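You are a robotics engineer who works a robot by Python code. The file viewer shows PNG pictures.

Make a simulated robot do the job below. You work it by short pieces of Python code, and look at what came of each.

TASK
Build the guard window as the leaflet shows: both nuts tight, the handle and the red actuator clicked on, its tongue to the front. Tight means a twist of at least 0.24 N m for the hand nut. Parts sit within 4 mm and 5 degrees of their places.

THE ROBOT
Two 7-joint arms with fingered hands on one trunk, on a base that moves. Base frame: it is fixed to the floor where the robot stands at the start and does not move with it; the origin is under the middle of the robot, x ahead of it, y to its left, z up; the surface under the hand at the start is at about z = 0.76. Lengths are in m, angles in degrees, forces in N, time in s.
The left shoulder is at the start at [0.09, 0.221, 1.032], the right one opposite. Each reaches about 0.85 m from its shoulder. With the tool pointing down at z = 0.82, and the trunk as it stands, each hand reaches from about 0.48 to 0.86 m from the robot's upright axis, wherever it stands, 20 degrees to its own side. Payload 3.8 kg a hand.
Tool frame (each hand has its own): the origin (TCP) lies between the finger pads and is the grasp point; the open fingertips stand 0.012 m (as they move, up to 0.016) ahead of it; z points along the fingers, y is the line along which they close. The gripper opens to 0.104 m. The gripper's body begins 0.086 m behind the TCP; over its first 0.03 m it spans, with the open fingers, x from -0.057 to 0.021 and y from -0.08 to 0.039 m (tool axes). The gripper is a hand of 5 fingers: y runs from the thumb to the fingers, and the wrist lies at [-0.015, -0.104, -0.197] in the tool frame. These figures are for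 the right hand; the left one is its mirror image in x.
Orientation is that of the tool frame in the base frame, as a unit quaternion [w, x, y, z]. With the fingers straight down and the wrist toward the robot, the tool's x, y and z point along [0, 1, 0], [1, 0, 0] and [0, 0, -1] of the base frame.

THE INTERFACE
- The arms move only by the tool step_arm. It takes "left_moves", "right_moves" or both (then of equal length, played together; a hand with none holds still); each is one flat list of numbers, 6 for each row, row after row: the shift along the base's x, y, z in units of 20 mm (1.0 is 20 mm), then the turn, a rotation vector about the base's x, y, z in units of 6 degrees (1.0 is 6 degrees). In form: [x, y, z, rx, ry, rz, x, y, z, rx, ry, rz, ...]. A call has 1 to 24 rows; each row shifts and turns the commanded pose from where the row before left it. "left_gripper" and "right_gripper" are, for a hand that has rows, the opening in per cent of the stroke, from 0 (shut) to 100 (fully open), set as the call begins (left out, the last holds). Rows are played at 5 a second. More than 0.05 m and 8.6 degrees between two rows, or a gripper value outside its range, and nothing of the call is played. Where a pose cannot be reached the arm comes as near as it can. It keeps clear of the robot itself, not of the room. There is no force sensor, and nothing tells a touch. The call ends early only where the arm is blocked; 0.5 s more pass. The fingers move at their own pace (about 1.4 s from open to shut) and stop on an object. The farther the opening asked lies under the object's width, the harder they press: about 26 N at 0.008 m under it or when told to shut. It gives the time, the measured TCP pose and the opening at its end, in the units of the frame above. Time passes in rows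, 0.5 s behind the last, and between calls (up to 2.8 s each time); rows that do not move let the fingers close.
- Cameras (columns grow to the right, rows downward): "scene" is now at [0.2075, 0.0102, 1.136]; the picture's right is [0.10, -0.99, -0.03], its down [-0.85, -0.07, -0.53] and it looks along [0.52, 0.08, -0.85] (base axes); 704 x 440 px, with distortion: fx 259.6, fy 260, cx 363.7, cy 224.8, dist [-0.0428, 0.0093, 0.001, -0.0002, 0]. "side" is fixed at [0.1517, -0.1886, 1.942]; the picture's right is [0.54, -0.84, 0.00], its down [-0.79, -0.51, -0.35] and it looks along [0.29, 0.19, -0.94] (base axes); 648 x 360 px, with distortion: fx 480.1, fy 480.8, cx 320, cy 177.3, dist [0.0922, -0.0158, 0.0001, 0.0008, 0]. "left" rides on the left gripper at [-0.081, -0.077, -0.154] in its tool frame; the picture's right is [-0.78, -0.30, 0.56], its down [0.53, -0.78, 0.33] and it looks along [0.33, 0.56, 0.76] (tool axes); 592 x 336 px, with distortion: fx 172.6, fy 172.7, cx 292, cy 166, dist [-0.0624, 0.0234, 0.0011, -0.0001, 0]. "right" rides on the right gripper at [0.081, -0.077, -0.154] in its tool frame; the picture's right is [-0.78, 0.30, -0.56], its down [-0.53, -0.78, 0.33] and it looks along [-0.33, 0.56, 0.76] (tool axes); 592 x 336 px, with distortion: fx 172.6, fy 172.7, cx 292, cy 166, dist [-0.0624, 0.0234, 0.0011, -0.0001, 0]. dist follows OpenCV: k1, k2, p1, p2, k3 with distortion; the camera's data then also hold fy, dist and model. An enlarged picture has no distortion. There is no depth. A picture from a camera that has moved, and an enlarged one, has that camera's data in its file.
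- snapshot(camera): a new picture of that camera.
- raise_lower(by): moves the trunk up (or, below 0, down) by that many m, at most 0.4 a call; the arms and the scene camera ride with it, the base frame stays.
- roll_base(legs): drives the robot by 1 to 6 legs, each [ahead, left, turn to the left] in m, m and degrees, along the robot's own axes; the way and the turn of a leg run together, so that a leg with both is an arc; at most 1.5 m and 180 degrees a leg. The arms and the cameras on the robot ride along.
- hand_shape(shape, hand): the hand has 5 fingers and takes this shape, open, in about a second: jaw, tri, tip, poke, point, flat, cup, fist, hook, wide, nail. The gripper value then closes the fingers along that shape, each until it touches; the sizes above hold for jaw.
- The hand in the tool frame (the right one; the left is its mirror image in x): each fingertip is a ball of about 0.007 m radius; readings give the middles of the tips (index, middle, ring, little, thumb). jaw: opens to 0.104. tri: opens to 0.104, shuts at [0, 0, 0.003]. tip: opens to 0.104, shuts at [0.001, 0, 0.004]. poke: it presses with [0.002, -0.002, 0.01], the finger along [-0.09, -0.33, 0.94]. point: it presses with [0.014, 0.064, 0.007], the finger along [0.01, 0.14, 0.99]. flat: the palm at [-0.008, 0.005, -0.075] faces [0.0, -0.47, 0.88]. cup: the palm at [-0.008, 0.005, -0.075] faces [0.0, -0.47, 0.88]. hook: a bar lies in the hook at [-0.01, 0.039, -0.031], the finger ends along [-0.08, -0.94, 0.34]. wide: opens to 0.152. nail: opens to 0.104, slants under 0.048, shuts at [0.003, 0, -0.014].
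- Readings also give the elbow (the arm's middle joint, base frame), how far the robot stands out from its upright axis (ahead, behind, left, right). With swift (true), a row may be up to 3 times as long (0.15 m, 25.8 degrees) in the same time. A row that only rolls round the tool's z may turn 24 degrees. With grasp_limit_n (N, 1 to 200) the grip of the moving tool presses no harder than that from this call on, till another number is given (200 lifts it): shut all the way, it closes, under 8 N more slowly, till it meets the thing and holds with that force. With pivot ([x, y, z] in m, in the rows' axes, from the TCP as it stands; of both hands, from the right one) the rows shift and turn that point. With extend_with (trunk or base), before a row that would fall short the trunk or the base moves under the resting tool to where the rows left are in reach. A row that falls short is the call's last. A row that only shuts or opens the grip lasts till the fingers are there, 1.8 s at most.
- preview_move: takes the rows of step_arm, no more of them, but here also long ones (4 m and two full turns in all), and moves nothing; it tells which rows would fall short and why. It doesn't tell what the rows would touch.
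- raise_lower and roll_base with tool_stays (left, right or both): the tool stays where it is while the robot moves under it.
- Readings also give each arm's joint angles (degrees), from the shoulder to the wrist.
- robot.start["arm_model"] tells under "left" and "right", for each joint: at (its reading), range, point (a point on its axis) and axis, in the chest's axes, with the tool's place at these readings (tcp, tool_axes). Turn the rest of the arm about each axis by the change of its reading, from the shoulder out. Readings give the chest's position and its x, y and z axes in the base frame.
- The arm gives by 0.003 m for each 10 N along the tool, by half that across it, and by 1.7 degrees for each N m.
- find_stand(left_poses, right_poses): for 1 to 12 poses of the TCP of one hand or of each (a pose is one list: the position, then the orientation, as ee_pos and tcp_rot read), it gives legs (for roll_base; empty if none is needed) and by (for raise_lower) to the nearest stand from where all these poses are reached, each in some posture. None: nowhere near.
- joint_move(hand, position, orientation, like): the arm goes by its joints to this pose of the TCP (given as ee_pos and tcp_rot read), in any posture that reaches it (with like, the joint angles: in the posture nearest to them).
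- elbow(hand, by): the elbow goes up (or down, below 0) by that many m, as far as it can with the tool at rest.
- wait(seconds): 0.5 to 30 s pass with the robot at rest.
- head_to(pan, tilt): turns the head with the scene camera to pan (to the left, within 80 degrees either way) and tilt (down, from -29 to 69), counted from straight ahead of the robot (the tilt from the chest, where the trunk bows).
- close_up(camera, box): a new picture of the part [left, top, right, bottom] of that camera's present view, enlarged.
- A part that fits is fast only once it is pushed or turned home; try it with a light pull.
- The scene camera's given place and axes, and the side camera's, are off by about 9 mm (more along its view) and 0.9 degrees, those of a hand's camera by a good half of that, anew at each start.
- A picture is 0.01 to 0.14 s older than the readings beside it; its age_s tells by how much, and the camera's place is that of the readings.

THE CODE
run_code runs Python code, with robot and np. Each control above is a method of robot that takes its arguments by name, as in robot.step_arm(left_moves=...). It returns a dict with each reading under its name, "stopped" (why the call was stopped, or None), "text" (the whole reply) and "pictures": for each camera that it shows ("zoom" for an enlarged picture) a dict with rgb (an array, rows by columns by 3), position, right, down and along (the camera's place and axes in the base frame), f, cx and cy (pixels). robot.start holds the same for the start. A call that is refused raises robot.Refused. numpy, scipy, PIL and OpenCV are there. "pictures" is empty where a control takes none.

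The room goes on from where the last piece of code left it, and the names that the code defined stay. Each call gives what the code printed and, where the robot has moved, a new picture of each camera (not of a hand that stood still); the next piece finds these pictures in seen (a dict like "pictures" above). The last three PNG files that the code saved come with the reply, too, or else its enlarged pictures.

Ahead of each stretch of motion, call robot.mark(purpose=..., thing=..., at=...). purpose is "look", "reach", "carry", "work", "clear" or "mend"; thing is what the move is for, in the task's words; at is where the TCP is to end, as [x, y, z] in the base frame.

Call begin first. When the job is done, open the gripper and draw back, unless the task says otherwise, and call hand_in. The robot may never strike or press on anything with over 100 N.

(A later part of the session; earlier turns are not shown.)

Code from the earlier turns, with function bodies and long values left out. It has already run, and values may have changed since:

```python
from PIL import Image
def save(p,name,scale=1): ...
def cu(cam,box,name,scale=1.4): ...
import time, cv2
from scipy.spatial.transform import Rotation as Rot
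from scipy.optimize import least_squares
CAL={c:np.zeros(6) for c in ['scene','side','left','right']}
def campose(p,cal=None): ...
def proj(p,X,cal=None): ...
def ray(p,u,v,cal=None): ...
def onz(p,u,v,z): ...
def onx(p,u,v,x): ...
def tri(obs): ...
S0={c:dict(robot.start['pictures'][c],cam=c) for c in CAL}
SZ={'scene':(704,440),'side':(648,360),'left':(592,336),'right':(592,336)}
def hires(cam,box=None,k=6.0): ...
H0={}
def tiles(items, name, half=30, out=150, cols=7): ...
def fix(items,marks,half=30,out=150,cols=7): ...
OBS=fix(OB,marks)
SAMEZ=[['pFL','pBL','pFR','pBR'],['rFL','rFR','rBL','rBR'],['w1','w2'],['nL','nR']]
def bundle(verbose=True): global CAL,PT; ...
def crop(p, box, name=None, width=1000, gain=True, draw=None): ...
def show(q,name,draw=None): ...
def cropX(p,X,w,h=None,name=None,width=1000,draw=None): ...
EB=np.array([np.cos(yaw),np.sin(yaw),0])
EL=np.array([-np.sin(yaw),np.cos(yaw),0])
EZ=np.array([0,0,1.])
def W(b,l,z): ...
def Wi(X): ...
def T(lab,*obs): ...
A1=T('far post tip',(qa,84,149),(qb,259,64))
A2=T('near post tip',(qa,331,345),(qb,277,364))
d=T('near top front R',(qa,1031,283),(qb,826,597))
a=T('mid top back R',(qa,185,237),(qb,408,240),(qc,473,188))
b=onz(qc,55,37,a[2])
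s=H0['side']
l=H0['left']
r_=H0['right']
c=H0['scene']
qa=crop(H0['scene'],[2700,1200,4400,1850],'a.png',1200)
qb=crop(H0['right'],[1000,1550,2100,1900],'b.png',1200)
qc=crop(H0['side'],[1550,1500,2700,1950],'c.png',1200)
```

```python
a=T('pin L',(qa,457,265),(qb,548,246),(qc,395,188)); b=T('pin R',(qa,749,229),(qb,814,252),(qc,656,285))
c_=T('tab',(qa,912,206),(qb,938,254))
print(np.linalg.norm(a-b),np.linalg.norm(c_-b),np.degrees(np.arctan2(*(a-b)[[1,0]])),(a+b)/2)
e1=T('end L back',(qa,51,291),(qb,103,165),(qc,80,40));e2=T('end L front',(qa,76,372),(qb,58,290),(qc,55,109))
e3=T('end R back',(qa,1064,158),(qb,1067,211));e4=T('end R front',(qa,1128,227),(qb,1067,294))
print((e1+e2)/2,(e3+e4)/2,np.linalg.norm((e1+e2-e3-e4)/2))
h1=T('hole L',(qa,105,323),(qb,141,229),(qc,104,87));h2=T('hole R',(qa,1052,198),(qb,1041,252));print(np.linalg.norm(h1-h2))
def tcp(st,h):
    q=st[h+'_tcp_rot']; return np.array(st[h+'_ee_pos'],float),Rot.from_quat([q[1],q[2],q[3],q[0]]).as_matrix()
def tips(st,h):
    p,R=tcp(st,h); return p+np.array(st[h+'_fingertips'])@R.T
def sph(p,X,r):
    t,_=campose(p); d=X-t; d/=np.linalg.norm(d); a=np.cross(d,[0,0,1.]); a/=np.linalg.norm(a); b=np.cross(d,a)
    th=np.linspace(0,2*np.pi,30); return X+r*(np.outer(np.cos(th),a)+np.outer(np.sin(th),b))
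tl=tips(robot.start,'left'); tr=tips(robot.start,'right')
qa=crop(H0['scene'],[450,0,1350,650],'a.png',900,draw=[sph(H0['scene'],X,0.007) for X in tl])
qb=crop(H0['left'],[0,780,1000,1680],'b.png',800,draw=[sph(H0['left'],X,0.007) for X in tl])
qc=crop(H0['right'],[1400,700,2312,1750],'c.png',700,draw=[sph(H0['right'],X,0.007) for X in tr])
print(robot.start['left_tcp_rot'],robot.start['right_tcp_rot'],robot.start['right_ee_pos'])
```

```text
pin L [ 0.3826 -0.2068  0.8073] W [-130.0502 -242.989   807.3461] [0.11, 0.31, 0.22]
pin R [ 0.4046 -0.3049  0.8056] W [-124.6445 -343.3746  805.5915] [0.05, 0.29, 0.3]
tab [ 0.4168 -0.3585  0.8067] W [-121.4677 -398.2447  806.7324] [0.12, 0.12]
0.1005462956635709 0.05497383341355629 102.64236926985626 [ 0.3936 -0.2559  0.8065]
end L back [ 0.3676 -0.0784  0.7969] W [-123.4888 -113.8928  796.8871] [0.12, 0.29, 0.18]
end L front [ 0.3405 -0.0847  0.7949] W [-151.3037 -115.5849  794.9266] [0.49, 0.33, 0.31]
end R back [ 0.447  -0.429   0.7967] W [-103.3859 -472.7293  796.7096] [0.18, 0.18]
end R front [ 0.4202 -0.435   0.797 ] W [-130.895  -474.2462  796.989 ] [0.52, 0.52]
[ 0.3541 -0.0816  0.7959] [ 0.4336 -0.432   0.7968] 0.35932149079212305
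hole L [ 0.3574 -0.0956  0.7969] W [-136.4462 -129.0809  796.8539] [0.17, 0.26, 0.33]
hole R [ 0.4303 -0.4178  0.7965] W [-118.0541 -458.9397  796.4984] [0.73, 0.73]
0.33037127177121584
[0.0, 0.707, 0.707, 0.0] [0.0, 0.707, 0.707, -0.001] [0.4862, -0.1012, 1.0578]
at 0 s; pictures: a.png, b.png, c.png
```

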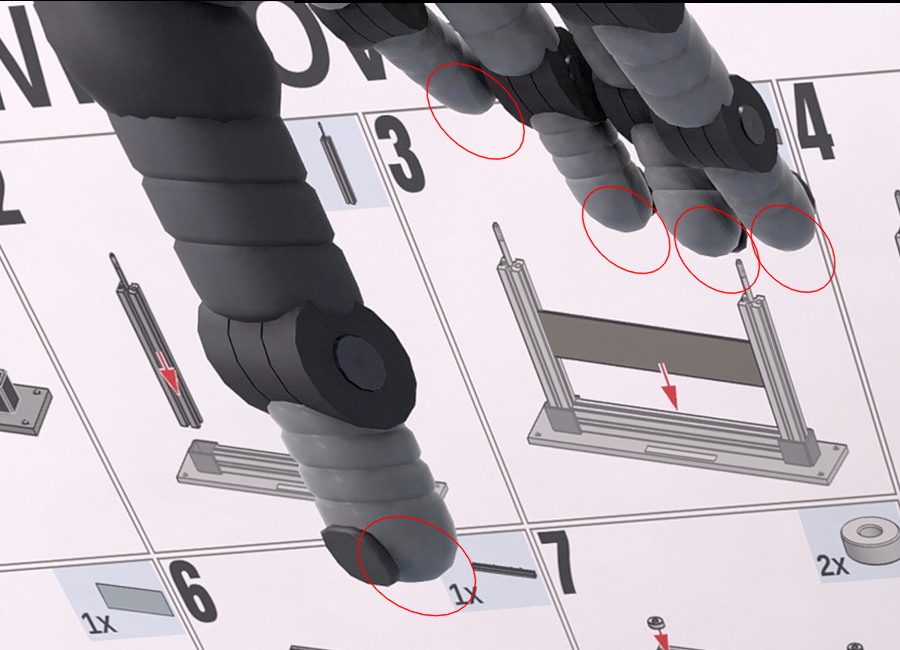

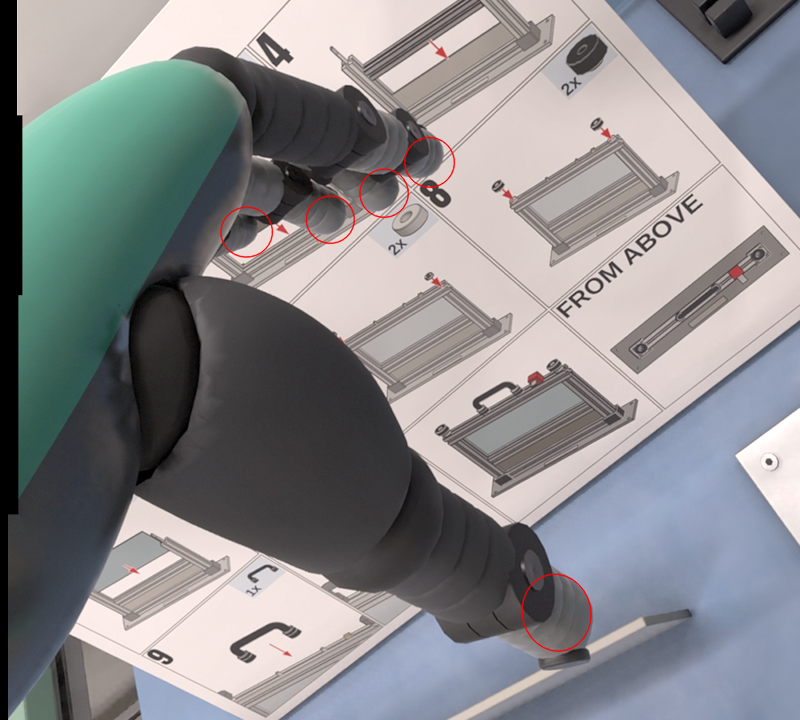

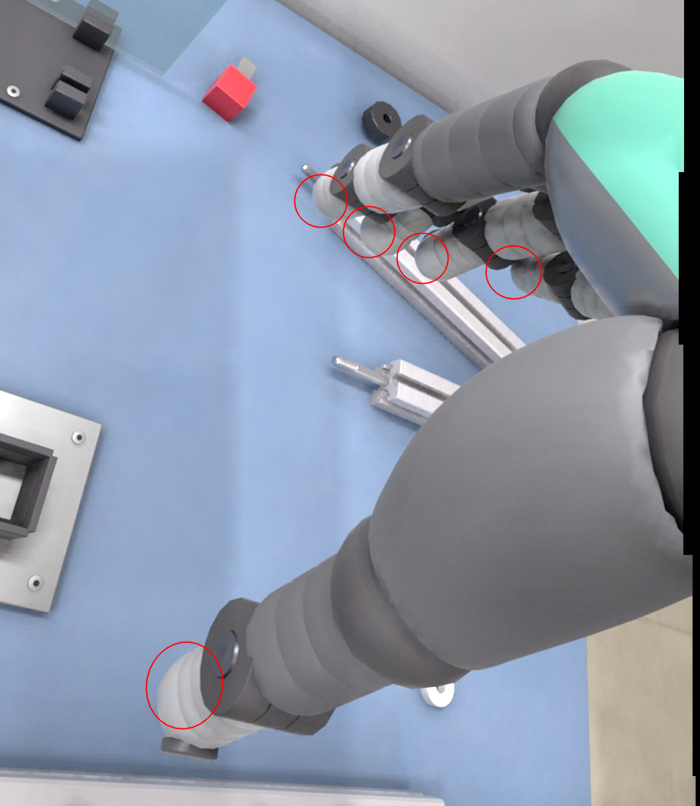

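```python
AM=robot.start['arm_model']
def rv(v): return Rot.from_rotvec(v).as_matrix()
def chest(st): return np.array(st['chest position'],float),np.array(st['chest axes'],float).T
def orth(R):
    U,_,Vt=np.linalg.svd(R); return U@Vt
_A={h:(np.array(AM[h]['at']),np.array(AM[h]['point']),np.array([a/np.linalg.norm(a) for a in np.array(AM[h]['axis'])]),np.array(AM[h]['tcp']),orth(np.array(AM[h]['tool_axes']).T),np.array(AM[h]['range'])) for h in ['left','right']}
def _rod(a,t):
    K=np.array([[0,-a[2],a[1]],[a[2],0,-a[0]],[-a[1],a[0],0]]); return np.eye(3)+np.sin(t)*K+(1-np.cos(t))*K@K
def fk(h,q,ch):
    at,P,A,tc,Rt,_=_A[h]; t=ch[0].copy(); R=ch[1].copy(); pts=[];axs=[]
    for i in range(7):
        pts.append(t+R@P[i]); axs.append(R@A[i])
        Ri=_rod(A[i],np.radians(q[i]-at[i])); t=t+R@(P[i]-Ri@P[i]); R=R@Ri
    return t+R@tc,R@Rt,np.array(pts),np.array(axs)
def rlog(R): return Rot.from_matrix(R).as_rotvec()
def ik(h,p,R,q0,ch,it=60,qref=None,wn=0.0):
    rg=_A[h][5]; q=np.array(q0,float)
    for k in range(it):
        pp,RR,P,A=fk(h,q,ch); e=np.r_[p-pp,0.2*rlog(R@RR.T)]
        if np.linalg.norm(e)<2e-5 and (wn==0 or k>25): break
        J=np.vstack([np.cross(A,pp-P).T,0.2*A.T]); free=np.ones(7,bool)
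        n=np.linalg.norm(e); e2=e*min(1,0.06/max(n,1e-9))
        for _ in range(3):
            Jf=J*free; Ji=Jf.T@np.linalg.inv(Jf@Jf.T+1e-4*np.eye(6)); dq=np.degrees(Ji@e2)
            if wn and k<25:
                mid=rg.mean(1); hw=(rg[:,1]-rg[:,0])/2; g=-((q-mid)/hw)**5*10
                dq+=wn*(np.eye(7)-Ji@Jf)@(g*free)
            bad=((q+dq<rg[:,0])|(q+dq>rg[:,1]))&free
            if not bad.any(): break
            free&=~bad
        q=np.clip(q+dq,rg[:,0],rg[:,1])
    pp,RR,P,A=fk(h,q,ch)
    return q,np.linalg.norm(p-pp),np.degrees(np.linalg.norm(rlog(R@RR.T)))
st=robot.start; ch=chest(st)
for h in ['left','right']:
    p,R,P,A=fk(h,st[h+'_joint angles'],ch); print(p,st[h+'_ee_pos']); print(P); print((P-p)@R, A[6]@R)
def Rz(d): return rv([0,0,np.radians(d)])
RD=np.array([[0,1,0],[1,0,0],[0,0,-1.]]).T
def quat(R):
    q=Rot.from_matrix(R).as_quat(); return [q[3],q[0],q[1],q[2]]
RW=Rz(9.56)
def pose(p,R): return [float(x) for x in list(p)+quat(R)]
for lab,h,p,R in [('near post','right',[0.694,-0.423,0.783],Rz(9.7)@RD),('far post','right',[0.773,-0.349,0.783],Rz(-9.1)@RD),('mid','right',W(0.376,0.2,0.783),RW@RD),('midL','left',W(0.376,0.2,0.783),RW@RD),('nutR','right',[0.896,-0.258,0.78],RD)]:
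    r=robot.find_stand(**{h+'_poses':[pose(p,R)]}); print(lab,r['text'])
qa=crop(S0['scene'],[200,300,560,440],'a.png',1000)
```

```text
[0.4846 0.2637 1.0152] [0.4847, 0.2651, 1.0127]
[[0.0905 0.1512 1.0333]
 [0.0905 0.2203 1.0333]
 [0.1343 0.2907 1.005 ]
 [0.2571 0.4505 0.9596]
 [0.3126 0.4072 1.0428]
 [0.3799 0.2786 1.2124]
 [0.4131 0.2787 1.1684]]
[[-0.1125 -0.3941 -0.0186]
 [-0.0434 -0.3941 -0.0186]
 [ 0.027  -0.3504  0.0098]
 [ 0.1868 -0.2276  0.0554]
 [ 0.1435 -0.172  -0.0278]
 [ 0.015  -0.1045 -0.1973]
 [ 0.015  -0.0714 -0.1533]] [-0.     -0.6019 -0.7987]
[ 0.4867 -0.1029  1.0596] [0.4862, -0.1012, 1.0578]
[[ 0.0905 -0.1529  1.0333]
 [ 0.0905 -0.2219  1.0333]
 [ 0.1607 -0.2743  1.0356]
 [ 0.3377 -0.378   1.0601]
 [ 0.3703 -0.3003  1.1293]
 [ 0.3822 -0.1178  1.2569]
 [ 0.4153 -0.1178  1.213 ]]
[[-0.0505 -0.3961  0.0265]
 [-0.1195 -0.396   0.0265]
 [-0.1718 -0.3258  0.0242]
 [-0.2753 -0.1487 -0.0004]
 [-0.1975 -0.1162 -0.0696]
 [-0.015  -0.1045 -0.1973]
 [-0.015  -0.0714 -0.1533]] [0.     0.6019 0.7987]
near post legs: [[0.075, 0.0, 0.0]]
by: 0.0
far post legs: [[0.15, 0.0, 0.0]]
by: 0.0
mid legs: [[0.075, 0.225, 0.0], [0.0, 0.0, 30.0]]
by: 0.0
midL legs: [[0.15, 0.0, 0.0]]
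by: 0.0
nutR legs: [[0.15, -0.075, 0.0], [0.0, 0.0, 15.0]]
by: 0.0
at 0 s; pictures: scene, side, a.png
```

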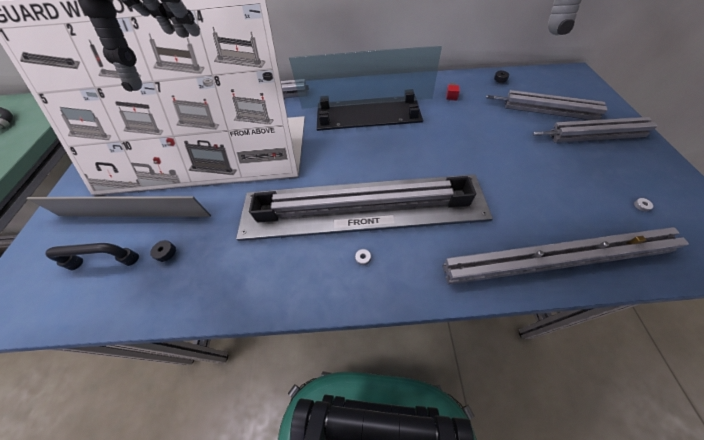

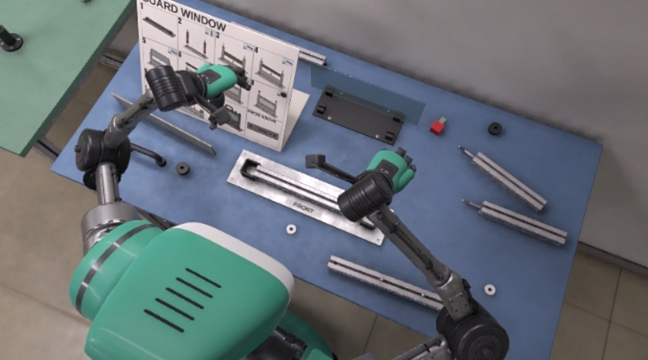

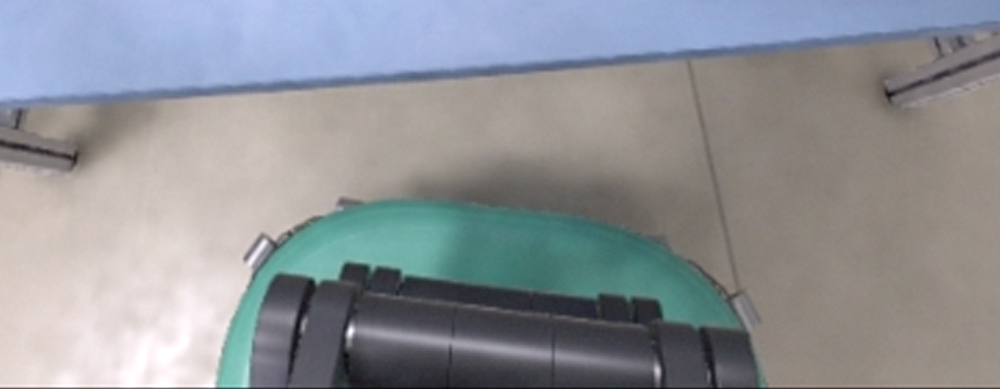

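```python
def Z(cam,box):
    z=dict(robot.close_up(camera=cam,box=box)['pictures']['zoom'],cam=cam); return z
qa=Z('scene',[260,340,500,440]); qa=crop(qa,[0,0,qa['rgb'].shape[1],qa['rgb'].shape[0]],'a.png',900)
qb=crop(H0['right'],[0,1900,1300,2065],'b.png',1100)
qc=Z('side',[200,250,420,360]); qc=crop(qc,[0,0,qc['rgb'].shape[1],qc['rgb'].shape[0]],'c.png',800)
for z in (0.2,0.3,0.4,0.5,0.6,0.7): print(z,onz(S0['scene'],365,373,z),onz(S0['scene'],380,403,z),onz(S0['scene'],298,402,z),onz(S0['scene'],468,420,z))
print(onz(S0['scene'],228,358,0.0),onz(S0['scene'],520,335,0.0))
```

```text
0.2 [0.2342 0.0487 0.2   ] [ 0.1586 -0.0044  0.2   ] [0.1346 0.2452 0.2   ] [ 0.1409 -0.263   0.2   ]
0.3 [0.2308 0.0445 0.3   ] [ 0.1634 -0.0029  0.3   ] [0.1419 0.2202 0.3   ] [ 0.1475 -0.2339  0.3   ]
0.4 [0.2275 0.0404 0.4   ] [ 0.1681 -0.0013  0.4   ] [0.1491 0.1951 0.4   ] [ 0.1541 -0.2049  0.4   ]
0.5 [0.2242 0.0363 0.5   ] [0.1728 0.0002 0.5   ] [0.1564 0.1701 0.5   ] [ 0.1607 -0.1758  0.5   ]
0.6 [0.2209 0.0322 0.6   ] [0.1775 0.0017 0.6   ] [0.1637 0.145  0.6   ] [ 0.1673 -0.1468  0.6   ]
0.7 [0.2176 0.028  0.7   ] [0.1822 0.0032 0.7   ] [0.171 0.12  0.7  ] [ 0.1739 -0.1177  0.7   ]
[0.2343 0.6164 0.    ] [ 0.4323 -0.5583  0.    ]
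at 0 s; pictures: a.png, b.png, c.png
```

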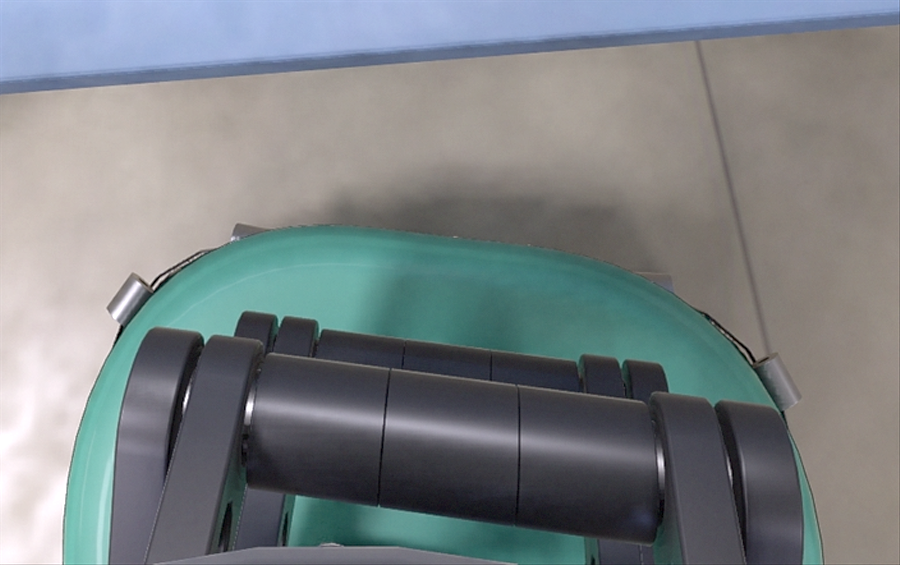

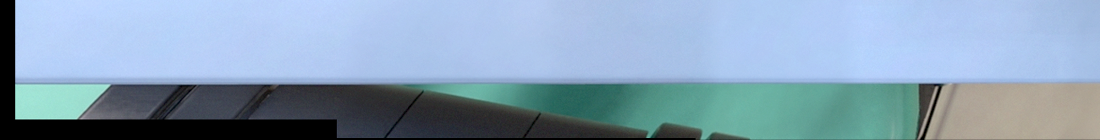

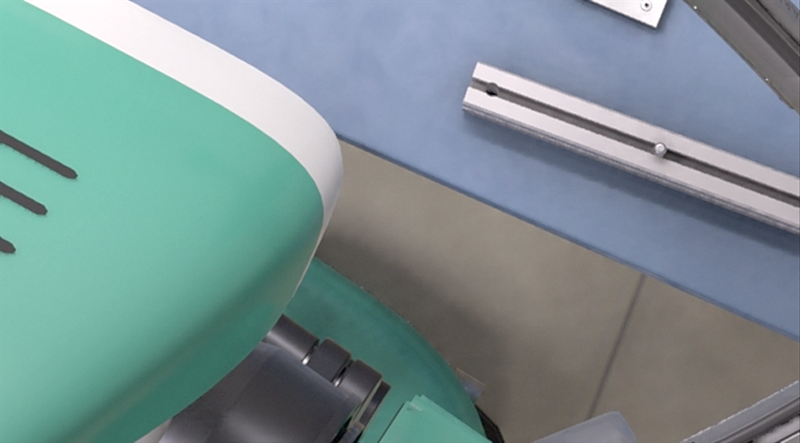

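```python
from scipy.spatial.transform import Slerp
from scipy.interpolate import CubicSpline, PchipInterpolator
ST=robot.start
def upd(r):
    global ST
    if 'left_ee_pos' in r: ST=r
    return r
def brief(r=None,hands=('left','right')):
    r=r or ST
    print('t',r['time'],'stopped',r['stopped'],'base',r['robot x, y, heading'],'chest',r['chest position'],'pitch',round(np.degrees(np.arcsin(-r['chest axes'][0][2])),1))
    for h in hands:
        print(h,r[h+'_ee_pos'],r[h+'_tcp_rot'],'w',r[h+'_gripper_width'],'q',r[h+'_joint angles'],'elb',r[h+'_elbow'])
# --- paths
def curve(wps,rad=0.04,M=400):
    P=np.array([w[0] for w in wps],float); Rs=Rot.from_matrix([w[1] for w in wps])
    L=[max(np.linalg.norm(P[i+1]-P[i]),(Rs[i+1]*Rs[i].inv()).magnitude()*0.04/np.radians(7.5),1e-6) for i in range(len(P)-1)]
    s=np.r_[0,np.cumsum(L)]; u=np.linspace(0,s[-1],M)
    p=np.stack([np.interp(u,s,P[:,k]) for k in range(3)],1); q=Slerp(s,Rs)(np.clip(u,0,s[-1])).as_quat()
    for i in range(1,M):
        if q[i]@q[i-1]<0:q[i]*=-1
    if len(P)>2 and rad>0:
        k=int(rad/s[-1]*M); X=np.c_[p,q]; Y=X.copy()
        for i in range(M):
            kk=min(k,i,M-1-i)
            if kk>0:
                w=1-np.abs(np.arange(-kk,kk+1))/(kk+1); Y[i]=w@X[i-kk:i+kk+1]/w.sum()
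        p=Y[:,:3]; q=Y[:,3:]/np.linalg.norm(Y[:,3:],axis=1)[:,None]
    return p,Rot.from_quat(q)
def cost(p,R,v,w):
    return np.r_[0,np.cumsum(np.maximum(np.linalg.norm(np.diff(p,axis=0),axis=1)/v,np.degrees((R[1:]*R[:-1].inv()).magnitude())/w))]
def sample(p,R,v,w,n,ease=2):
    c=cost(p,R,v,w)+np.arange(len(p))*1e-9
    sp=np.minimum(np.minimum(np.arange(1,n+1),np.arange(n,0,-1))/(ease+1),1); u=np.r_[0,np.cumsum(sp)]/sp.sum()*c[-1]
    u=np.clip(u,0,c[-1])
    return np.stack([np.interp(u,c,p[:,k]) for k in range(3)],1),Slerp(c,R)(u)
def plan(left=None,right=None,v=0.04,w=7.5,rad=0.05,n=None,ease=2,start=None):
    C={}
    for h,wp in (('left',left),('right',right)):
        if wp is not None: C[h]=curve([(start or {}).get(h) or tcp(ST,h)]+list(wp),rad)
    if n is None: n=max(int(np.ceil(cost(*C[h],v,w)[-1]))+ease for h in C)
    return {h:sample(*C[h],v,w,n,ease) for h in C}
def rows(pp):
    p,R=pp; return np.c_[np.diff(p,axis=0)/0.02,np.degrees((R[1:]*R[:-1].inv()).as_rotvec())/6]
def play(PL,lg=None,rg=None,quiet=False,**kw):
    RW_={h:rows(PL[h]) for h in PL}; n=len(next(iter(RW_.values()))); k=int(np.ceil(n/24)); m=int(np.ceil(n/k))
    for i in range(0,n,m):
        a={h+'_moves':[float(x) for x in RW_[h][i:i+m].ravel()] for h in RW_}
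        if i==0:
            if lg is not None:a['left_gripper']=lg
            if rg is not None:a['right_gripper']=rg
        r=upd(robot.step_arm(**a,**kw))
        if r['stopped']: print('STOPPED',r['text']); break
    if not quiet:
        brief(r,list(PL))
        for h in PL:
            p,R=tcp(r,h); print(h,'err mm',(p-PL[h][0][-1])*1000,'deg',np.degrees(rlog(R@PL[h][1][-1].as_matrix().T)))
    return r
def prev(PL):
    RW_={h:rows(PL[h]) for h in PL}; n=len(next(iter(RW_.values())))
    if n>24:
        idx=np.round(np.linspace(0,n,25)).astype(int); RW_={h:rows((PL[h][0][idx],PL[h][1][idx])) for h in PL}
    r=robot.preview_move(**{h+'_moves':[float(x) for x in RW_[h].ravel()] for h in RW_}); print(n,'rows;',r['text'][:900]); return r
# --- clearance model
def boxW(b,l,z): return (W(np.mean(b),np.mean(l),np.mean(z)),RW,np.array([np.ptp(b),np.ptp(l),np.ptp(z)])/2)
ZT=0.7675
tl_=np.arctan2(0.147,0.26)
OBST=dict(table=boxW((-0.2,0.44),(-0.648,0.65),(0.73,ZT)),wall=boxW((0.445,0.6),(-1,1),(0,2)),
 leaflet=(W(0.159,0.33,0.901),RW@rv([0,tl_,0]),np.array([0.004,0.211,0.15])),
 pane=boxW((0.296,0.304),(-0.187,0.126),(0.775,0.888)),rack=boxW((0.24,0.335),(-0.135,0.075),(ZT,0.80)),
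 base=boxW((-0.021,0.021),(-0.186,0.186),(ZT,0.806)),
 dark=(np.array([0.4216,0.4822,0.795]),Rz(3.76),np.array([0.002,0.156,0.028])),
 handle=boxW((-0.085,-0.05),(0.38,0.51),(ZT,0.825)),
 toprail=(np.array([0.3937,-0.2567,0.787]),Rz(12.7),np.array([0.015,0.18,0.02])),
 postN=(np.array([0.690,-0.40,0.7825]),Rz(9.7),np.array([0.015,0.125,0.015])))
def hand_spheres(h,w=0.104):
    S=[(-0.015,-0.071,-0.153,0.036),(-0.017,-0.045,-0.12,0.04),(-0.017,-0.01,-0.095,0.04),(0.081,-0.08,-0.16,0.026),(0.045,-0.08,-0.16,0.012),(0.01,-0.04,-0.075,0.02)]
    o=w/2+0.007
    for x,zt in [(0.006,0.007),(-0.011,0.007),(-0.028,0.003),(-0.043,-0.015)]:
        S+=[(x,0.02,-0.075,0.014),(x,0.5*o+0.022,-0.04+zt,0.011),(x,o+0.006,zt-0.02,0.009),(x,o,zt,0.007)]
    S+=[(0,-o,0.005,0.008),(0.003,-o-0.004,-0.02,0.011),(0.006,-0.5*o-0.025,-0.048,0.014)]
    S=np.array(S)
    if h=='left': S[:,0]*=-1
    return S
def spheres(h,q,ch,w=0.104):
    p,R,P,A=fk(h,q,ch); S=hand_spheres(h,w)
    out=[np.c_[p+S[:,:3]@R.T,S[:,3]]]; lab=['hand']*len(S); lab[3]=lab[4]='cam'
    for t in (-0.025,0,0.025): out.append([np.r_[P[5]+t*A[5],0.036]]); lab.append('wrist')
    for t in np.linspace(0,1,7): out.append([np.r_[P[4]+(P[5]-P[4])*t,0.034]]); lab.append('fore')
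    out.append([np.r_[(P[3]+P[4])/2,0.042]]); lab.append('fore')
    for t in (-0.02,0.02): out.append([np.r_[P[3]+t*A[3],0.055]]); lab.append('elbow')
    for t in np.linspace(0.2,0.8,4): out.append([np.r_[P[1]+(P[3]-P[1])*t,0.048]]); lab.append('upper')
    return np.vstack(out),lab
def sd_box(X,B):
    d=np.abs((X-B[0])@B[1])-B[2]; return np.linalg.norm(np.maximum(d,0),axis=1)+np.minimum(d.max(1),0)
def clear(h,q,ch,w=0.104,skip=()):
    S,lab=spheres(h,q,ch,w); res={}
    for n,B in OBST.items():
        if n in skip: continue
        d=sd_box(S[:,:3],B)-S[:,3]; i=d.argmin(); res[n]=(d[i],lab[i])
    return res
def sim(PL,w=0.104,ch=None,q0=None,skip=(),wn=0.3,show_=0.04):
    ch=ch or chest(ST); out={}
    for h in PL:
        q=np.array((q0 or {}).get(h,ST[h+'_joint angles']),float); worst={}; emax=0; Q=[]
        for i,(p,R) in enumerate(zip(PL[h][0],PL[h][1].as_matrix())):
            q,e,ea=ik(h,p,R,q,ch,wn=wn); emax=max(emax,e+ea*0.003); Q.append(q)
            for n,(d,l) in clear(h,q,ch,w if np.isscalar(w) else w[h],skip).items():
                if n not in worst or d<worst[n][0]: worst[n]=(round(d,3),l,i)
        Q=np.array(Q); rg=_A[h][5]
        print(h,'n',len(Q)-1,'ikerr',round(emax,4),'qend',q.round(0),'margin',np.minimum(Q-rg[:,0],rg[:,1]-Q).min(0).round(0),{k:v for k,v in worst.items() if v[0]<show_})
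        out[h]=q
    return out
def last(PL): return {h:(PL[h][0][-1],PL[h][1][-1].as_matrix()) for h in PL}
adv=np.array([0.08,0,0])
ch0=chest(ST); ch1=(ch0[0]+adv,ch0[1])
axF=np.array([np.cos(np.radians(80.9)),np.sin(np.radians(80.9)),0]); cF=np.array([0.7727,-0.3485,0.7825]); RF=Rz(-9.1)@RD
gF=cF+0.03*axF+[0,0,0.008]
P1=plan(left=[(np.array([0.4216,0.4822,0.94])-adv,Rz(3.76)@RD)],right=[(gF+[-0.03,0,0.14]-adv,RF)])
q1=sim(P1); prev(P1)
s1={h:(v[0]+adv,v[1]) for h,v in last(P1).items()}
P2=plan(right=[(gF+[0,0,0.06],RF),(gF,RF)],start=s1); q2=sim(P2,0.055,ch1,q1)
RV=np.array([EZ,EB,EL]).T   # tool x up, y back, z left
gl=W(0,0.1645-0.008,0.7757+0.13)
P3=plan(right=[(gF+[0,0,0.07],RF),(W(0.08,-0.15,0.98),Slerp([0,1],Rot.from_matrix([RF,RV]))(0.6).as_matrix()),(gl+[0,0,0.075]-0.06*EL,RV),(gl+[0,0,0.05],RV),(gl,RV)],start=last(P2)); q3=sim(P3,0.03,ch1,q2)
gr=W(0,-0.1645-0.008,0.7757+0.13)
P4=plan(right=[(gr+[0,0,0.05],RV),(gr,RV)],start=last(P3)); q4=sim(P4,0.03,ch1,q3)
```

```text
left n 10 ikerr 0.0 qend [105. 131. -69. 129. 101. -68.   4.] margin [ 65.  16.  78.  12.  62.  11. 128.] {}
right n 10 ikerr 0.0 qend [109.  57. -78.  87.  68. -75.  40.] margin [ 43.  65.  66.  28.  83.   9. 104.] {}
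10 rows; every row is in reach
left fingertips at the last pose, as now bent (base frame): [[0.399, 0.479, 0.938], [0.399, 0.496, 0.937], [0.399, 0.513, 0.941], [0.395, 0.528, 0.96], [0.282, 0.477, 0.939]]
right fingertips at the last pose, as now bent (base frame): [[0.726, -0.323, 0.928], [0.724, -0.34, 0.927], [0.722, -0.356, 0.931], [0.717, -0.371, 0.95], [0.61, -0.31, 0.929]]
right n 6 ikerr 0.0 qend [ 91.  53. -76.  80.  57. -61.  41.] margin [ 62.  76.  70.  57.  97.  40. 131.] {'table': (np.float64(0.009), 'hand', 6)}
right n 22 ikerr 0.0 qend [ 29.  15. -57. 127.  12. -29.  98.] margin [75. 38. 72.  2. 75. 45. 57.] {'table': (np.float64(-0.025), 'elbow', 19), 'toprail': (np.float64(-0.007), 'fore', 22)}
right n 12 ikerr 0.0 qend [ 64.  91. -76. 131.  28.  29. 129.] margin [93. 38. 68.  3. 98. 85. 35.] {'table': (np.float64(-0.016), 'fore', 0), 'toprail': (np.float64(-0.006), 'fore', 0)}
at 0 s; pictures: scene, side
```

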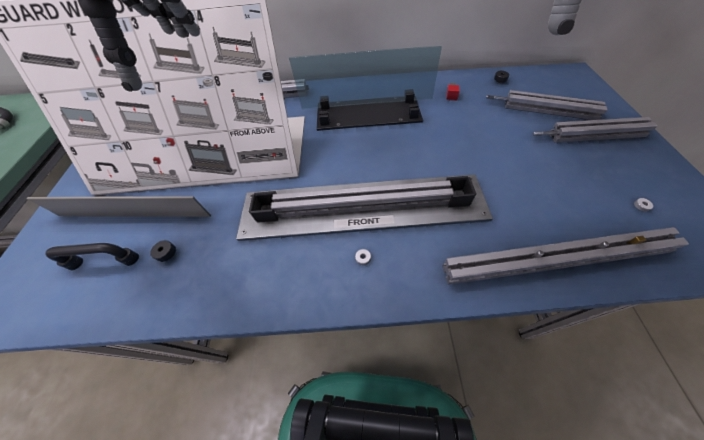

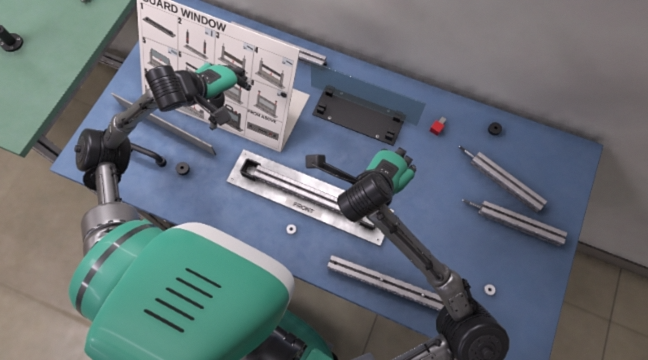

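```python
robot.mark(purpose='reach',thing='far post',at=[float(x) for x in gF])
CH=[chest(ST)]
r=upd(robot.raise_lower(by=0.12)); brief(); print(r['text']); CH.append(chest(ST))
```

```text
t 2.1 stopped None base [0.0033, 0.0032, 0.0] chest [0.0059, -0.0001, 1.1736] pitch 6.9
left [0.4842, 0.2648, 1.1318] [-0.001, 0.707, 0.707, -0.001] w 0.1036 q [64.6, 50.0, -19.9, 116.6, 58.0, -110.5, 35.1] elb [0.2216, 0.439, 1.0868]
right [0.487, -0.102, 1.1757] [-0.001, 0.707, 0.707, -0.002] w 0.1038 q [90.7, 31.3, -46.3, 108.8, 58.8, -115.1, 56.1] elb [0.3047, -0.358, 1.1609]
time: 2.1
left_ee_pos: [0.4842, 0.2648, 1.1318]
left_tcp_rot: [-0.001, 0.707, 0.707, -0.001]
left_gripper_width: 0.1036
left_shape: jaw
left_fingertips: [[-0.0068, 0.0576, 0.0032], [0.0106, 0.0587, 0.0038], [0.029, 0.0601, 0.0008], [0.0431, 0.0572, -0.0196], [0.0006, -0.0593, 0.0019]]
left_joint angles: [64.6, 50.0, -19.9, 116.6, 58.0, -110.5, 35.1]
left_elbow: [0.2216, 0.439, 1.0868]
right_ee_pos: [0.487, -0.102, 1.1757]
right_tcp_rot: [-0.001, 0.707, 0.707, -0.002]
right_gripper_width: 0.1038
right_shape: jaw
right_fingertips: [[0.0059, 0.0578, 0.0036], [-0.011, 0.0589, 0.0035], [-0.0278, 0.0596, -0.0001], [-0.0431, 0.0572, -0.0195], [-0.0002, -0.0586, 0.0019]]
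right_joint angles: [90.7, 31.3, -46.3, 108.8, 58.8, -115.1, 56.1]
right_elbow: [0.3047, -0.358, 1.1609]
trunk travel left (down, up): [-0.245, 0.211]
robot x, y, heading: [0.0033, 0.0032, 0.0]
stands out: [0.564, 0.316, 0.518, 0.43]
chest position: [0.0059, -0.0001, 1.1736]
chest axes: [[0.9928, 0.0, -0.1194], [0.0, 1.0, -0.0001], [0.1194, 0.0001, 0.9928]]
head pan, tilt: [6.2, 41.9]
at 2 s; pictures: scene, right, left, side
```

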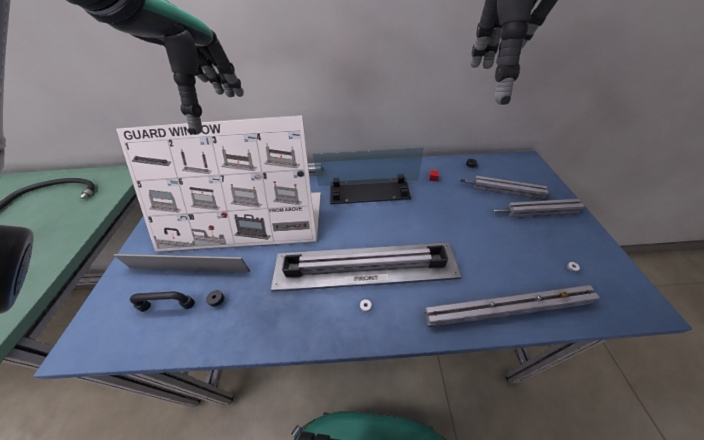

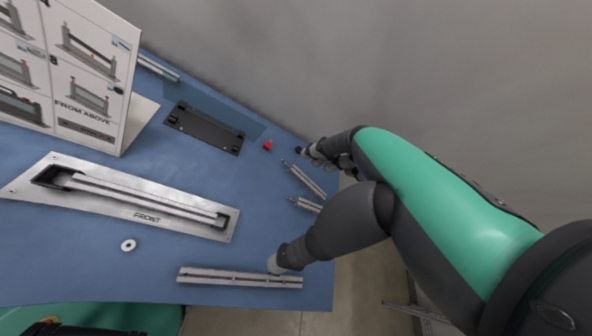

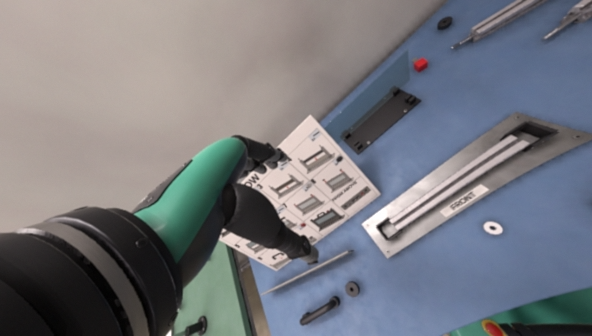

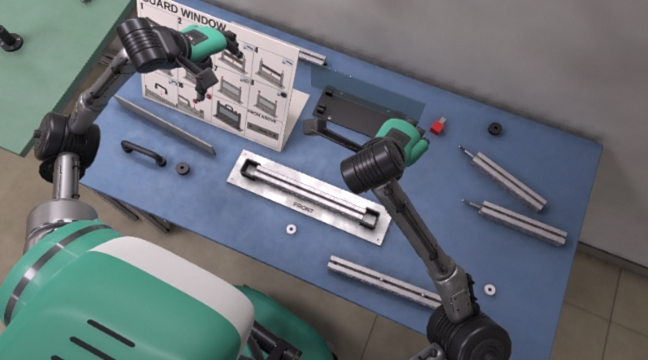

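```python
def cur(cam):
    return dict(robot.snapshot(camera=cam)['pictures'][cam],cam=cam)
def zoomX(cam,X,k=6.0,p=None):
    p=p or cur(cam); uv=proj(p,np.array(X,float)); Wd,Hd=SZ[cam]; tw,th=Wd/k,Hd/k
    x=np.clip(uv[0]-tw/2,0,Wd-tw); y=np.clip(uv[1]-th/2,0,Hd-th)
    return Z(cam,[int(round(x)),int(round(y)),int(round(x+tw)),int(round(y+th))])
def inview(p,X,m=8):
    t,R=campose(p); Y=(X-t)@R
    if Y[2]<=0.02 or np.hypot(Y[0],Y[1])/Y[2]>2.4: return False
    u,v=proj(p,X); Wd,Hd=SZ[p['cam']]; return m<u<Wd-m and m<v<Hd-m
def darkblob(z,X,rs=0.006):
    # dark hex socket in a bright screw head
    uv=proj(z,X); t,R=campose(z); k=z['f']/((X-t)@R[:,2])
    g=z['rgb'].astype(np.float32).mean(2)
    th=np.linspace(0,2*np.pi,24); c=np.c_[np.cos(th),np.sin(th),0*th]
    inner=proj(z,X+0.0012*c)-uv; ring=proj(z,X+0.0027*c)-uv
    n=int(np.abs(ring).max())+3; K1=np.zeros((2*n+1,2*n+1),np.float32); K2=K1.copy()
    cv2.fillPoly(K1,[np.round(inner+n).astype(np.int32)],1); cv2.polylines(K2,[np.round(ring+n).astype(np.int32)],True,1,2)
    lg=np.log(g+10); S=cv2.filter2D(lg,-1,K2/K2.sum()-K1/K1.sum())
    yy,xx=np.mgrid[:g.shape[0],:g.shape[1]]; S[np.hypot(xx-uv[0],yy-uv[1])>rs*k]=-9
    v,u=np.unravel_index(S.argmax(),S.shape)
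    for _ in range(3):
        m=np.zeros(g.shape,np.uint8); cv2.fillPoly(m,[np.round(ring*0.9+[u,v]).astype(np.int32)],1); m=m>0
        if m.sum()<5: return u,v,-1
        lo,hi=g[m].min(),np.percentile(g[m],85); w=np.clip((lo+0.7*(hi-lo)-g)/(0.5*(hi-lo)+1e-6),0,1)*m
        if w.sum()==0: return u,v,-1
        u,v=(w*xx).sum()/w.sum(),(w*yy).sum()/w.sum()
    return u,v,S.max()
SCR=['pFL','pBL','pFR','pBR','rFL','rFR','rBL','rBR']
def meas(cams,names=SCR,rs=0.007,name='a.png',thr=0.35):
    out=[]
    for c in cams:
        p=cur(c); zs=[]
        for n in names:
            if not inview(p,PT[n]): continue
            z=None
            for zz in zs:
                u,v=proj(zz,PT[n])
                if 40<u<zz['rgb'].shape[1]-40 and 40<v<zz['rgb'].shape[0]-40: z=zz
            if z is None: z=zoomX(c,PT[n],p=p); zs.append(z)
            u,v,s=darkblob(z,PT[n],rs)
            if s>thr:
                out.append([n,z,u,v]); print(len(out)-1,c,n,round(float(s),2),(np.array([u,v])-proj(z,PT[n])).round(1),end=' | ')
    print()
    if out: tiles([(f"{i} {o[1]['cam']} {o[0]}",*o[1:]) for i,o in enumerate(out)],name,half=25,out=100,cols=10)
    else: Image.new('RGB',(8,8)).save(name)
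    return out
m1=meas(['scene','left','right'])
qb=Z('left',[400,220,592,336]); save(qb,'b.png')
qc=Z('side',[120,230,380,360]); save(qc,'c.png')
```

```text
0 scene pFL 1.28 [-1.1  2. ] | 1 scene pBL 1.16 [-0.7  1.3] | 2 scene pFR 1.17 [0.6 2.2] | 3 scene pBR 1.14 [0.3 1.8] | 4 scene rFL 0.91 [0.3 1.4] | 5 scene rFR 0.94 [0.5 1.4] | 6 left pFL 1.14 [1.7 1.6] | 7 left pBL 1.09 [0.8 0.6] | 8 left pFR 1.1 [10.4 -2.3] | 9 left pBR 1.07 [ 7.1 -2.7] | 10 left rFL 0.89 [ 1.1 -1.5] | 11 left rFR 0.92 [ 2.  -2.3] | 12 right pFL 1.26 [ 3.1 -1.7] | 13 right pBL 1.28 [ 2.4 -1.2] | 14 right pFR 1.03 [ 0.1 -1.2] | 15 right pBR 1.02 [-0.1 -1.3] | 16 right rFL 0.99 [ 0.1 -1.1] | 17 right rFR 0.86 [-0.1 -1.1] | 18 right rBL 0.39 [-0.3 -1. ] |
at 2 s; pictures: a.png, b.png, c.png
```

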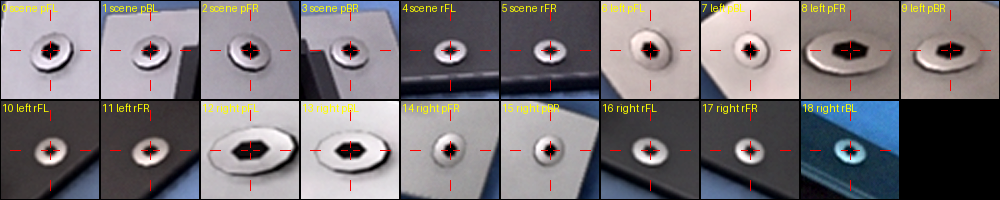

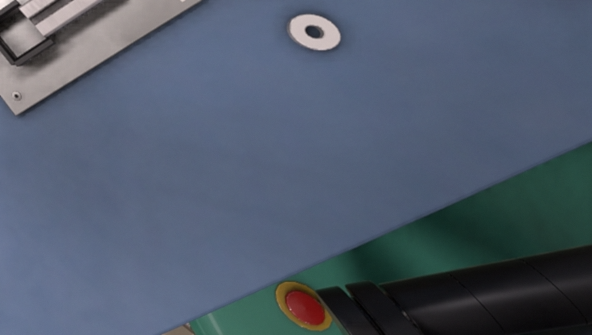

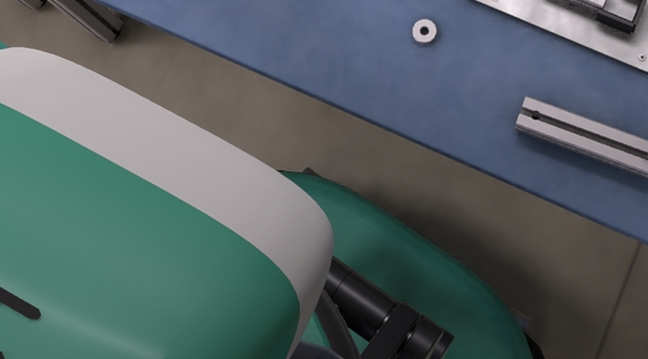

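```python
for (q,u,v) in [(qb,390,281),(qb,590,247),(qc,335,258),(qc,450,330),(qc,325,295),(qc,375,345)]:
    print(q['cam'],[onz(q,u,v,z).round(3).tolist() for z in (0.5,0.6,0.7)])
VP={}
def vkey(p): return (p['cam'],)+tuple(np.round(p['position'],4))+tuple(np.round(p['along'],4))
def campose(p,cal=None):
    if '_R' not in p: p['_R']=orth(np.array([p['right'],p['down'],p['along']],float).T); p['_k']=vkey(p)
    R=p['_R']; cal=cal or {**CAL,**VP}
    c=cal[p['cam']]+cal.get(p['_k'],0)
    return np.array(p['position'],float)+R@c[:3],R@_rv(c[3:6])
def _rv(v):
    n=np.linalg.norm(v); return _rod(v/n,n) if n>1e-12 else np.eye(3)
def bundle(verbose=1,sv=(0.0004,0.06)):
    global CAL,PT,VP
    from scipy.sparse import lil_matrix
    names=sorted({o[0] for o in OBS}); cams=list(CAL); views=sorted({vkey(o[1]) for o in OBS if o[1]['cam']!='side'})
    X0=[]
    for n in names:
        ob=[o[1:4] for o in OBS if o[0]==n]
        X0.append(PT[n] if n in PT else (tri(ob)[0] if len(ob)>1 else onz(*ob[0],0.77)))
    keys=cams+views; nk=6*len(keys)
    x0=np.concatenate([CAL[c] for c in cams]+[VP.get(v,np.zeros(6)) for v in views]+X0)
    ki={k:i for i,k in enumerate(keys)}; ni={n:i for i,n in enumerate(names)}
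    for o in OBS: campose(o[1])
    oc=np.array([ki[o[1]['cam']] for o in OBS]); ov=np.array([ki.get(vkey(o[1]),-1) if o[1]['cam']!='side' else -1 for o in OBS]); on=np.array([ni[o[0]] for o in OBS])
    R0=np.array([o[1]['_R'] for o in OBS]); t0=np.array([o[1]['position'] for o in OBS]); ff=np.array([o[1]['f'] for o in OBS]); uv=np.array([[o[2]-o[1]['cx'],o[3]-o[1]['cy']] for o in OBS]); sg=np.array([o[4] if len(o)>4 else 0.6 for o in OBS])
    def f(x):
        K=np.vstack([x[:nk].reshape(-1,6),np.zeros(6)]); P=x[nk:].reshape(-1,3); c=K[oc]+K[ov]
        t=t0+np.einsum('nij,nj->ni',R0,c[:,:3]); R=R0@Rot.from_rotvec(c[:,3:]).as_matrix()
        Y=np.einsum('nji,nj->ni',R,P[on]-t); r=[((Y[:,:2]/Y[:,2:]*ff[:,None]-uv)/sg[:,None]).ravel()]
        for g in SAMEZ:
            z=P[[ni[n] for n in g if n in ni],2]; r.append((z-z.mean())/0.0002)
        for i,k in enumerate(keys):
            if i<4:
                s=1 if k in('scene','side') else 0.55; r+=[K[i,:3]/(np.array([0.0045,0.0045,0.010])*s),K[i,3:]/(np.radians(0.55)*s)]
            else: r+=[K[i,:3]/sv[0],K[i,3:]/np.radians(sv[1])]
        return np.concatenate(r)
    s=least_squares(f,x0,x_scale=1e-3); x=s.x
    CAL={k:x[6*i:6*i+6] for i,k in enumerate(cams)}; VP={k:x[6*(i+4):6*(i+5)] for i,k in enumerate(views)}; PT.update({n:x[nk+3*i:nk+3*i+3] for i,n in enumerate(names)})
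    sd=np.sqrt(np.diag(np.linalg.inv(s.jac.T@s.jac))); print('chi2',round(2*s.cost,1),'dof',len(s.fun)-len(x0),'maxres',np.abs(s.fun[:2*len(OBS)]).max().round(1))
    if verbose:
        for c in cams: print(c,(CAL[c][:3]*1000).round(1),np.degrees(CAL[c][3:]).round(2))
        for i,n in enumerate(names):
            if verbose>1 or n in('pFL','pBR','rFL'): print(n,PT[n],(sd[nk+3*i:nk+3*i+3]*1000).round(1))
        if verbose>1:
            for v in views: print(v[:4],(VP[v][:3]*1000).round(1),np.degrees(VP[v][3:]).round(2))
        print('plate',np.mean([PT[n] for n in SCR[:4]],0),np.linalg.norm(PT['pFL']-PT['pFR']),np.degrees(np.arctan2(*(PT['pFL']+PT['pBL']-PT['pFR']-PT['pBR'])[[1,0]]))-90)
OBS+=m1; bundle(2)
```

```text
left [[0.158, 0.072, 0.5], [0.189, 0.085, 0.6], [0.22, 0.099, 0.7]]
left [[0.155, -0.063, 0.5], [0.187, -0.032, 0.6], [0.218, -0.002, 0.7]]
side [[0.146, 0.032, 0.5], [0.147, 0.017, 0.6], [0.147, 0.002, 0.7]]
side [[0.153, -0.122, 0.5], [0.153, -0.126, 0.6], [0.153, -0.131, 0.7]]
side [[0.107, 0.018, 0.5], [0.11, 0.004, 0.6], [0.113, -0.01, 0.7]]
side [[0.094, -0.06, 0.5], [0.098, -0.069, 0.6], [0.102, -0.078, 0.7]]
chi2 33.5 dof 84 maxres 0.8
scene [ 0.1  2.9 -4.6] [ 0.33 -0.49  0.49]
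side [-1.4 -3.1 -4.8] [ 0.43 -0.04 -0.08]
left [-0.5 -1.3 -9.4] [-0.16  0.02  0.17]
right [-1.7  0.2 12.8] [ 0.05 -0.29  0.07]
nL [0.3522 0.3715 0.7839] [2.3 2.  2.8]
nR [ 0.8989 -0.259   0.784 ] [3.2 2.6 2.8]
pBL [0.4751 0.2612 0.7745] [2.3 1.9 2.7]
pBR [ 0.5426 -0.1395  0.7745] [2.3 1.9 2.7]
pFL [0.4001 0.2484 0.7746] [2.2 1.9 2.7]
pFR [ 0.4676 -0.1521  0.7745] [2.2 1.9 2.7]
rBL [0.7729 0.1459 0.7726] [2.7 2.2 2.8]
rBR [0.7958 0.0076 0.7726] [2.8 2.2 2.8]
rFL [0.6898 0.1319 0.7726] [2.5 2.  2.8]
rFR [ 0.713  -0.0063  0.7726] [2.5 2.1 2.8]
w1 [0.3727 0.0438 0.7725] [2.1 1.7 2.7]
w2 [ 0.5102 -0.434   0.7725] [2.7 2.4 2.7]
('left', np.float64(0.4101), np.float64(0.1826), np.float64(1.1669)) [-0.3 -0.  -0.6] [0.01 0.03 0.  ]
('left', np.float64(0.4104), np.float64(0.1823), np.float64(1.2868)) [ 0.3 -0.   0.5] [-0.01 -0.03  0.  ]
('right', np.float64(0.4095), np.float64(-0.0217), np.float64(1.2121)) [-0.3 -0.   0.4] [0.02 0.   0.  ]
('right', np.float64(0.4107), np.float64(-0.0209), np.float64(1.3293)) [ 0.3  0.  -0.3] [-0.02 -0.01 -0.  ]
('scene', np.float64(0.1433), np.float64(0.0102), np.float64(1.29)) [ 0.  -0.1 -0. ] [ 0.02 -0.   -0.01]
('scene', np.float64(0.2075), np.float64(0.0102), np.float64(1.136)) [-0.   0.1  0. ] [-0.02 -0.    0.01]
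plate [0.4713 0.0545 0.7745] 0.4061150902144257 9.56365687507531
at 2 s; pictures: none, as the robot has not moved
```

```python
PC=np.mean([PT[n] for n in SCR[:4]],0); ZT=0.765
H1={}
H1['right']=hires('right',[90,0,230,160])
H1['scene']=hires('scene',[290,130,560,215])
qa=crop(H1['right'],[0,0,H1['right']['rgb'].shape[1],H1['right']['rgb'].shape[0]],'a.png',900)
qb=crop(H1['scene'],[0,0,H1['scene']['rgb'].shape[1],H1['scene']['rgb'].shape[0]],'b.png',1200,draw=[np.array([W(0.44,l,ZT) for l in (-0.648,0.2)])])
qc=crop(H0['side'],[2400,500,3339,1700],'c.png',600,draw=[np.array([W(0.44,l,ZT) for l in (-0.648,0.2)])])
```

```text
at 2 s; pictures: a.png, b.png, c.png
```

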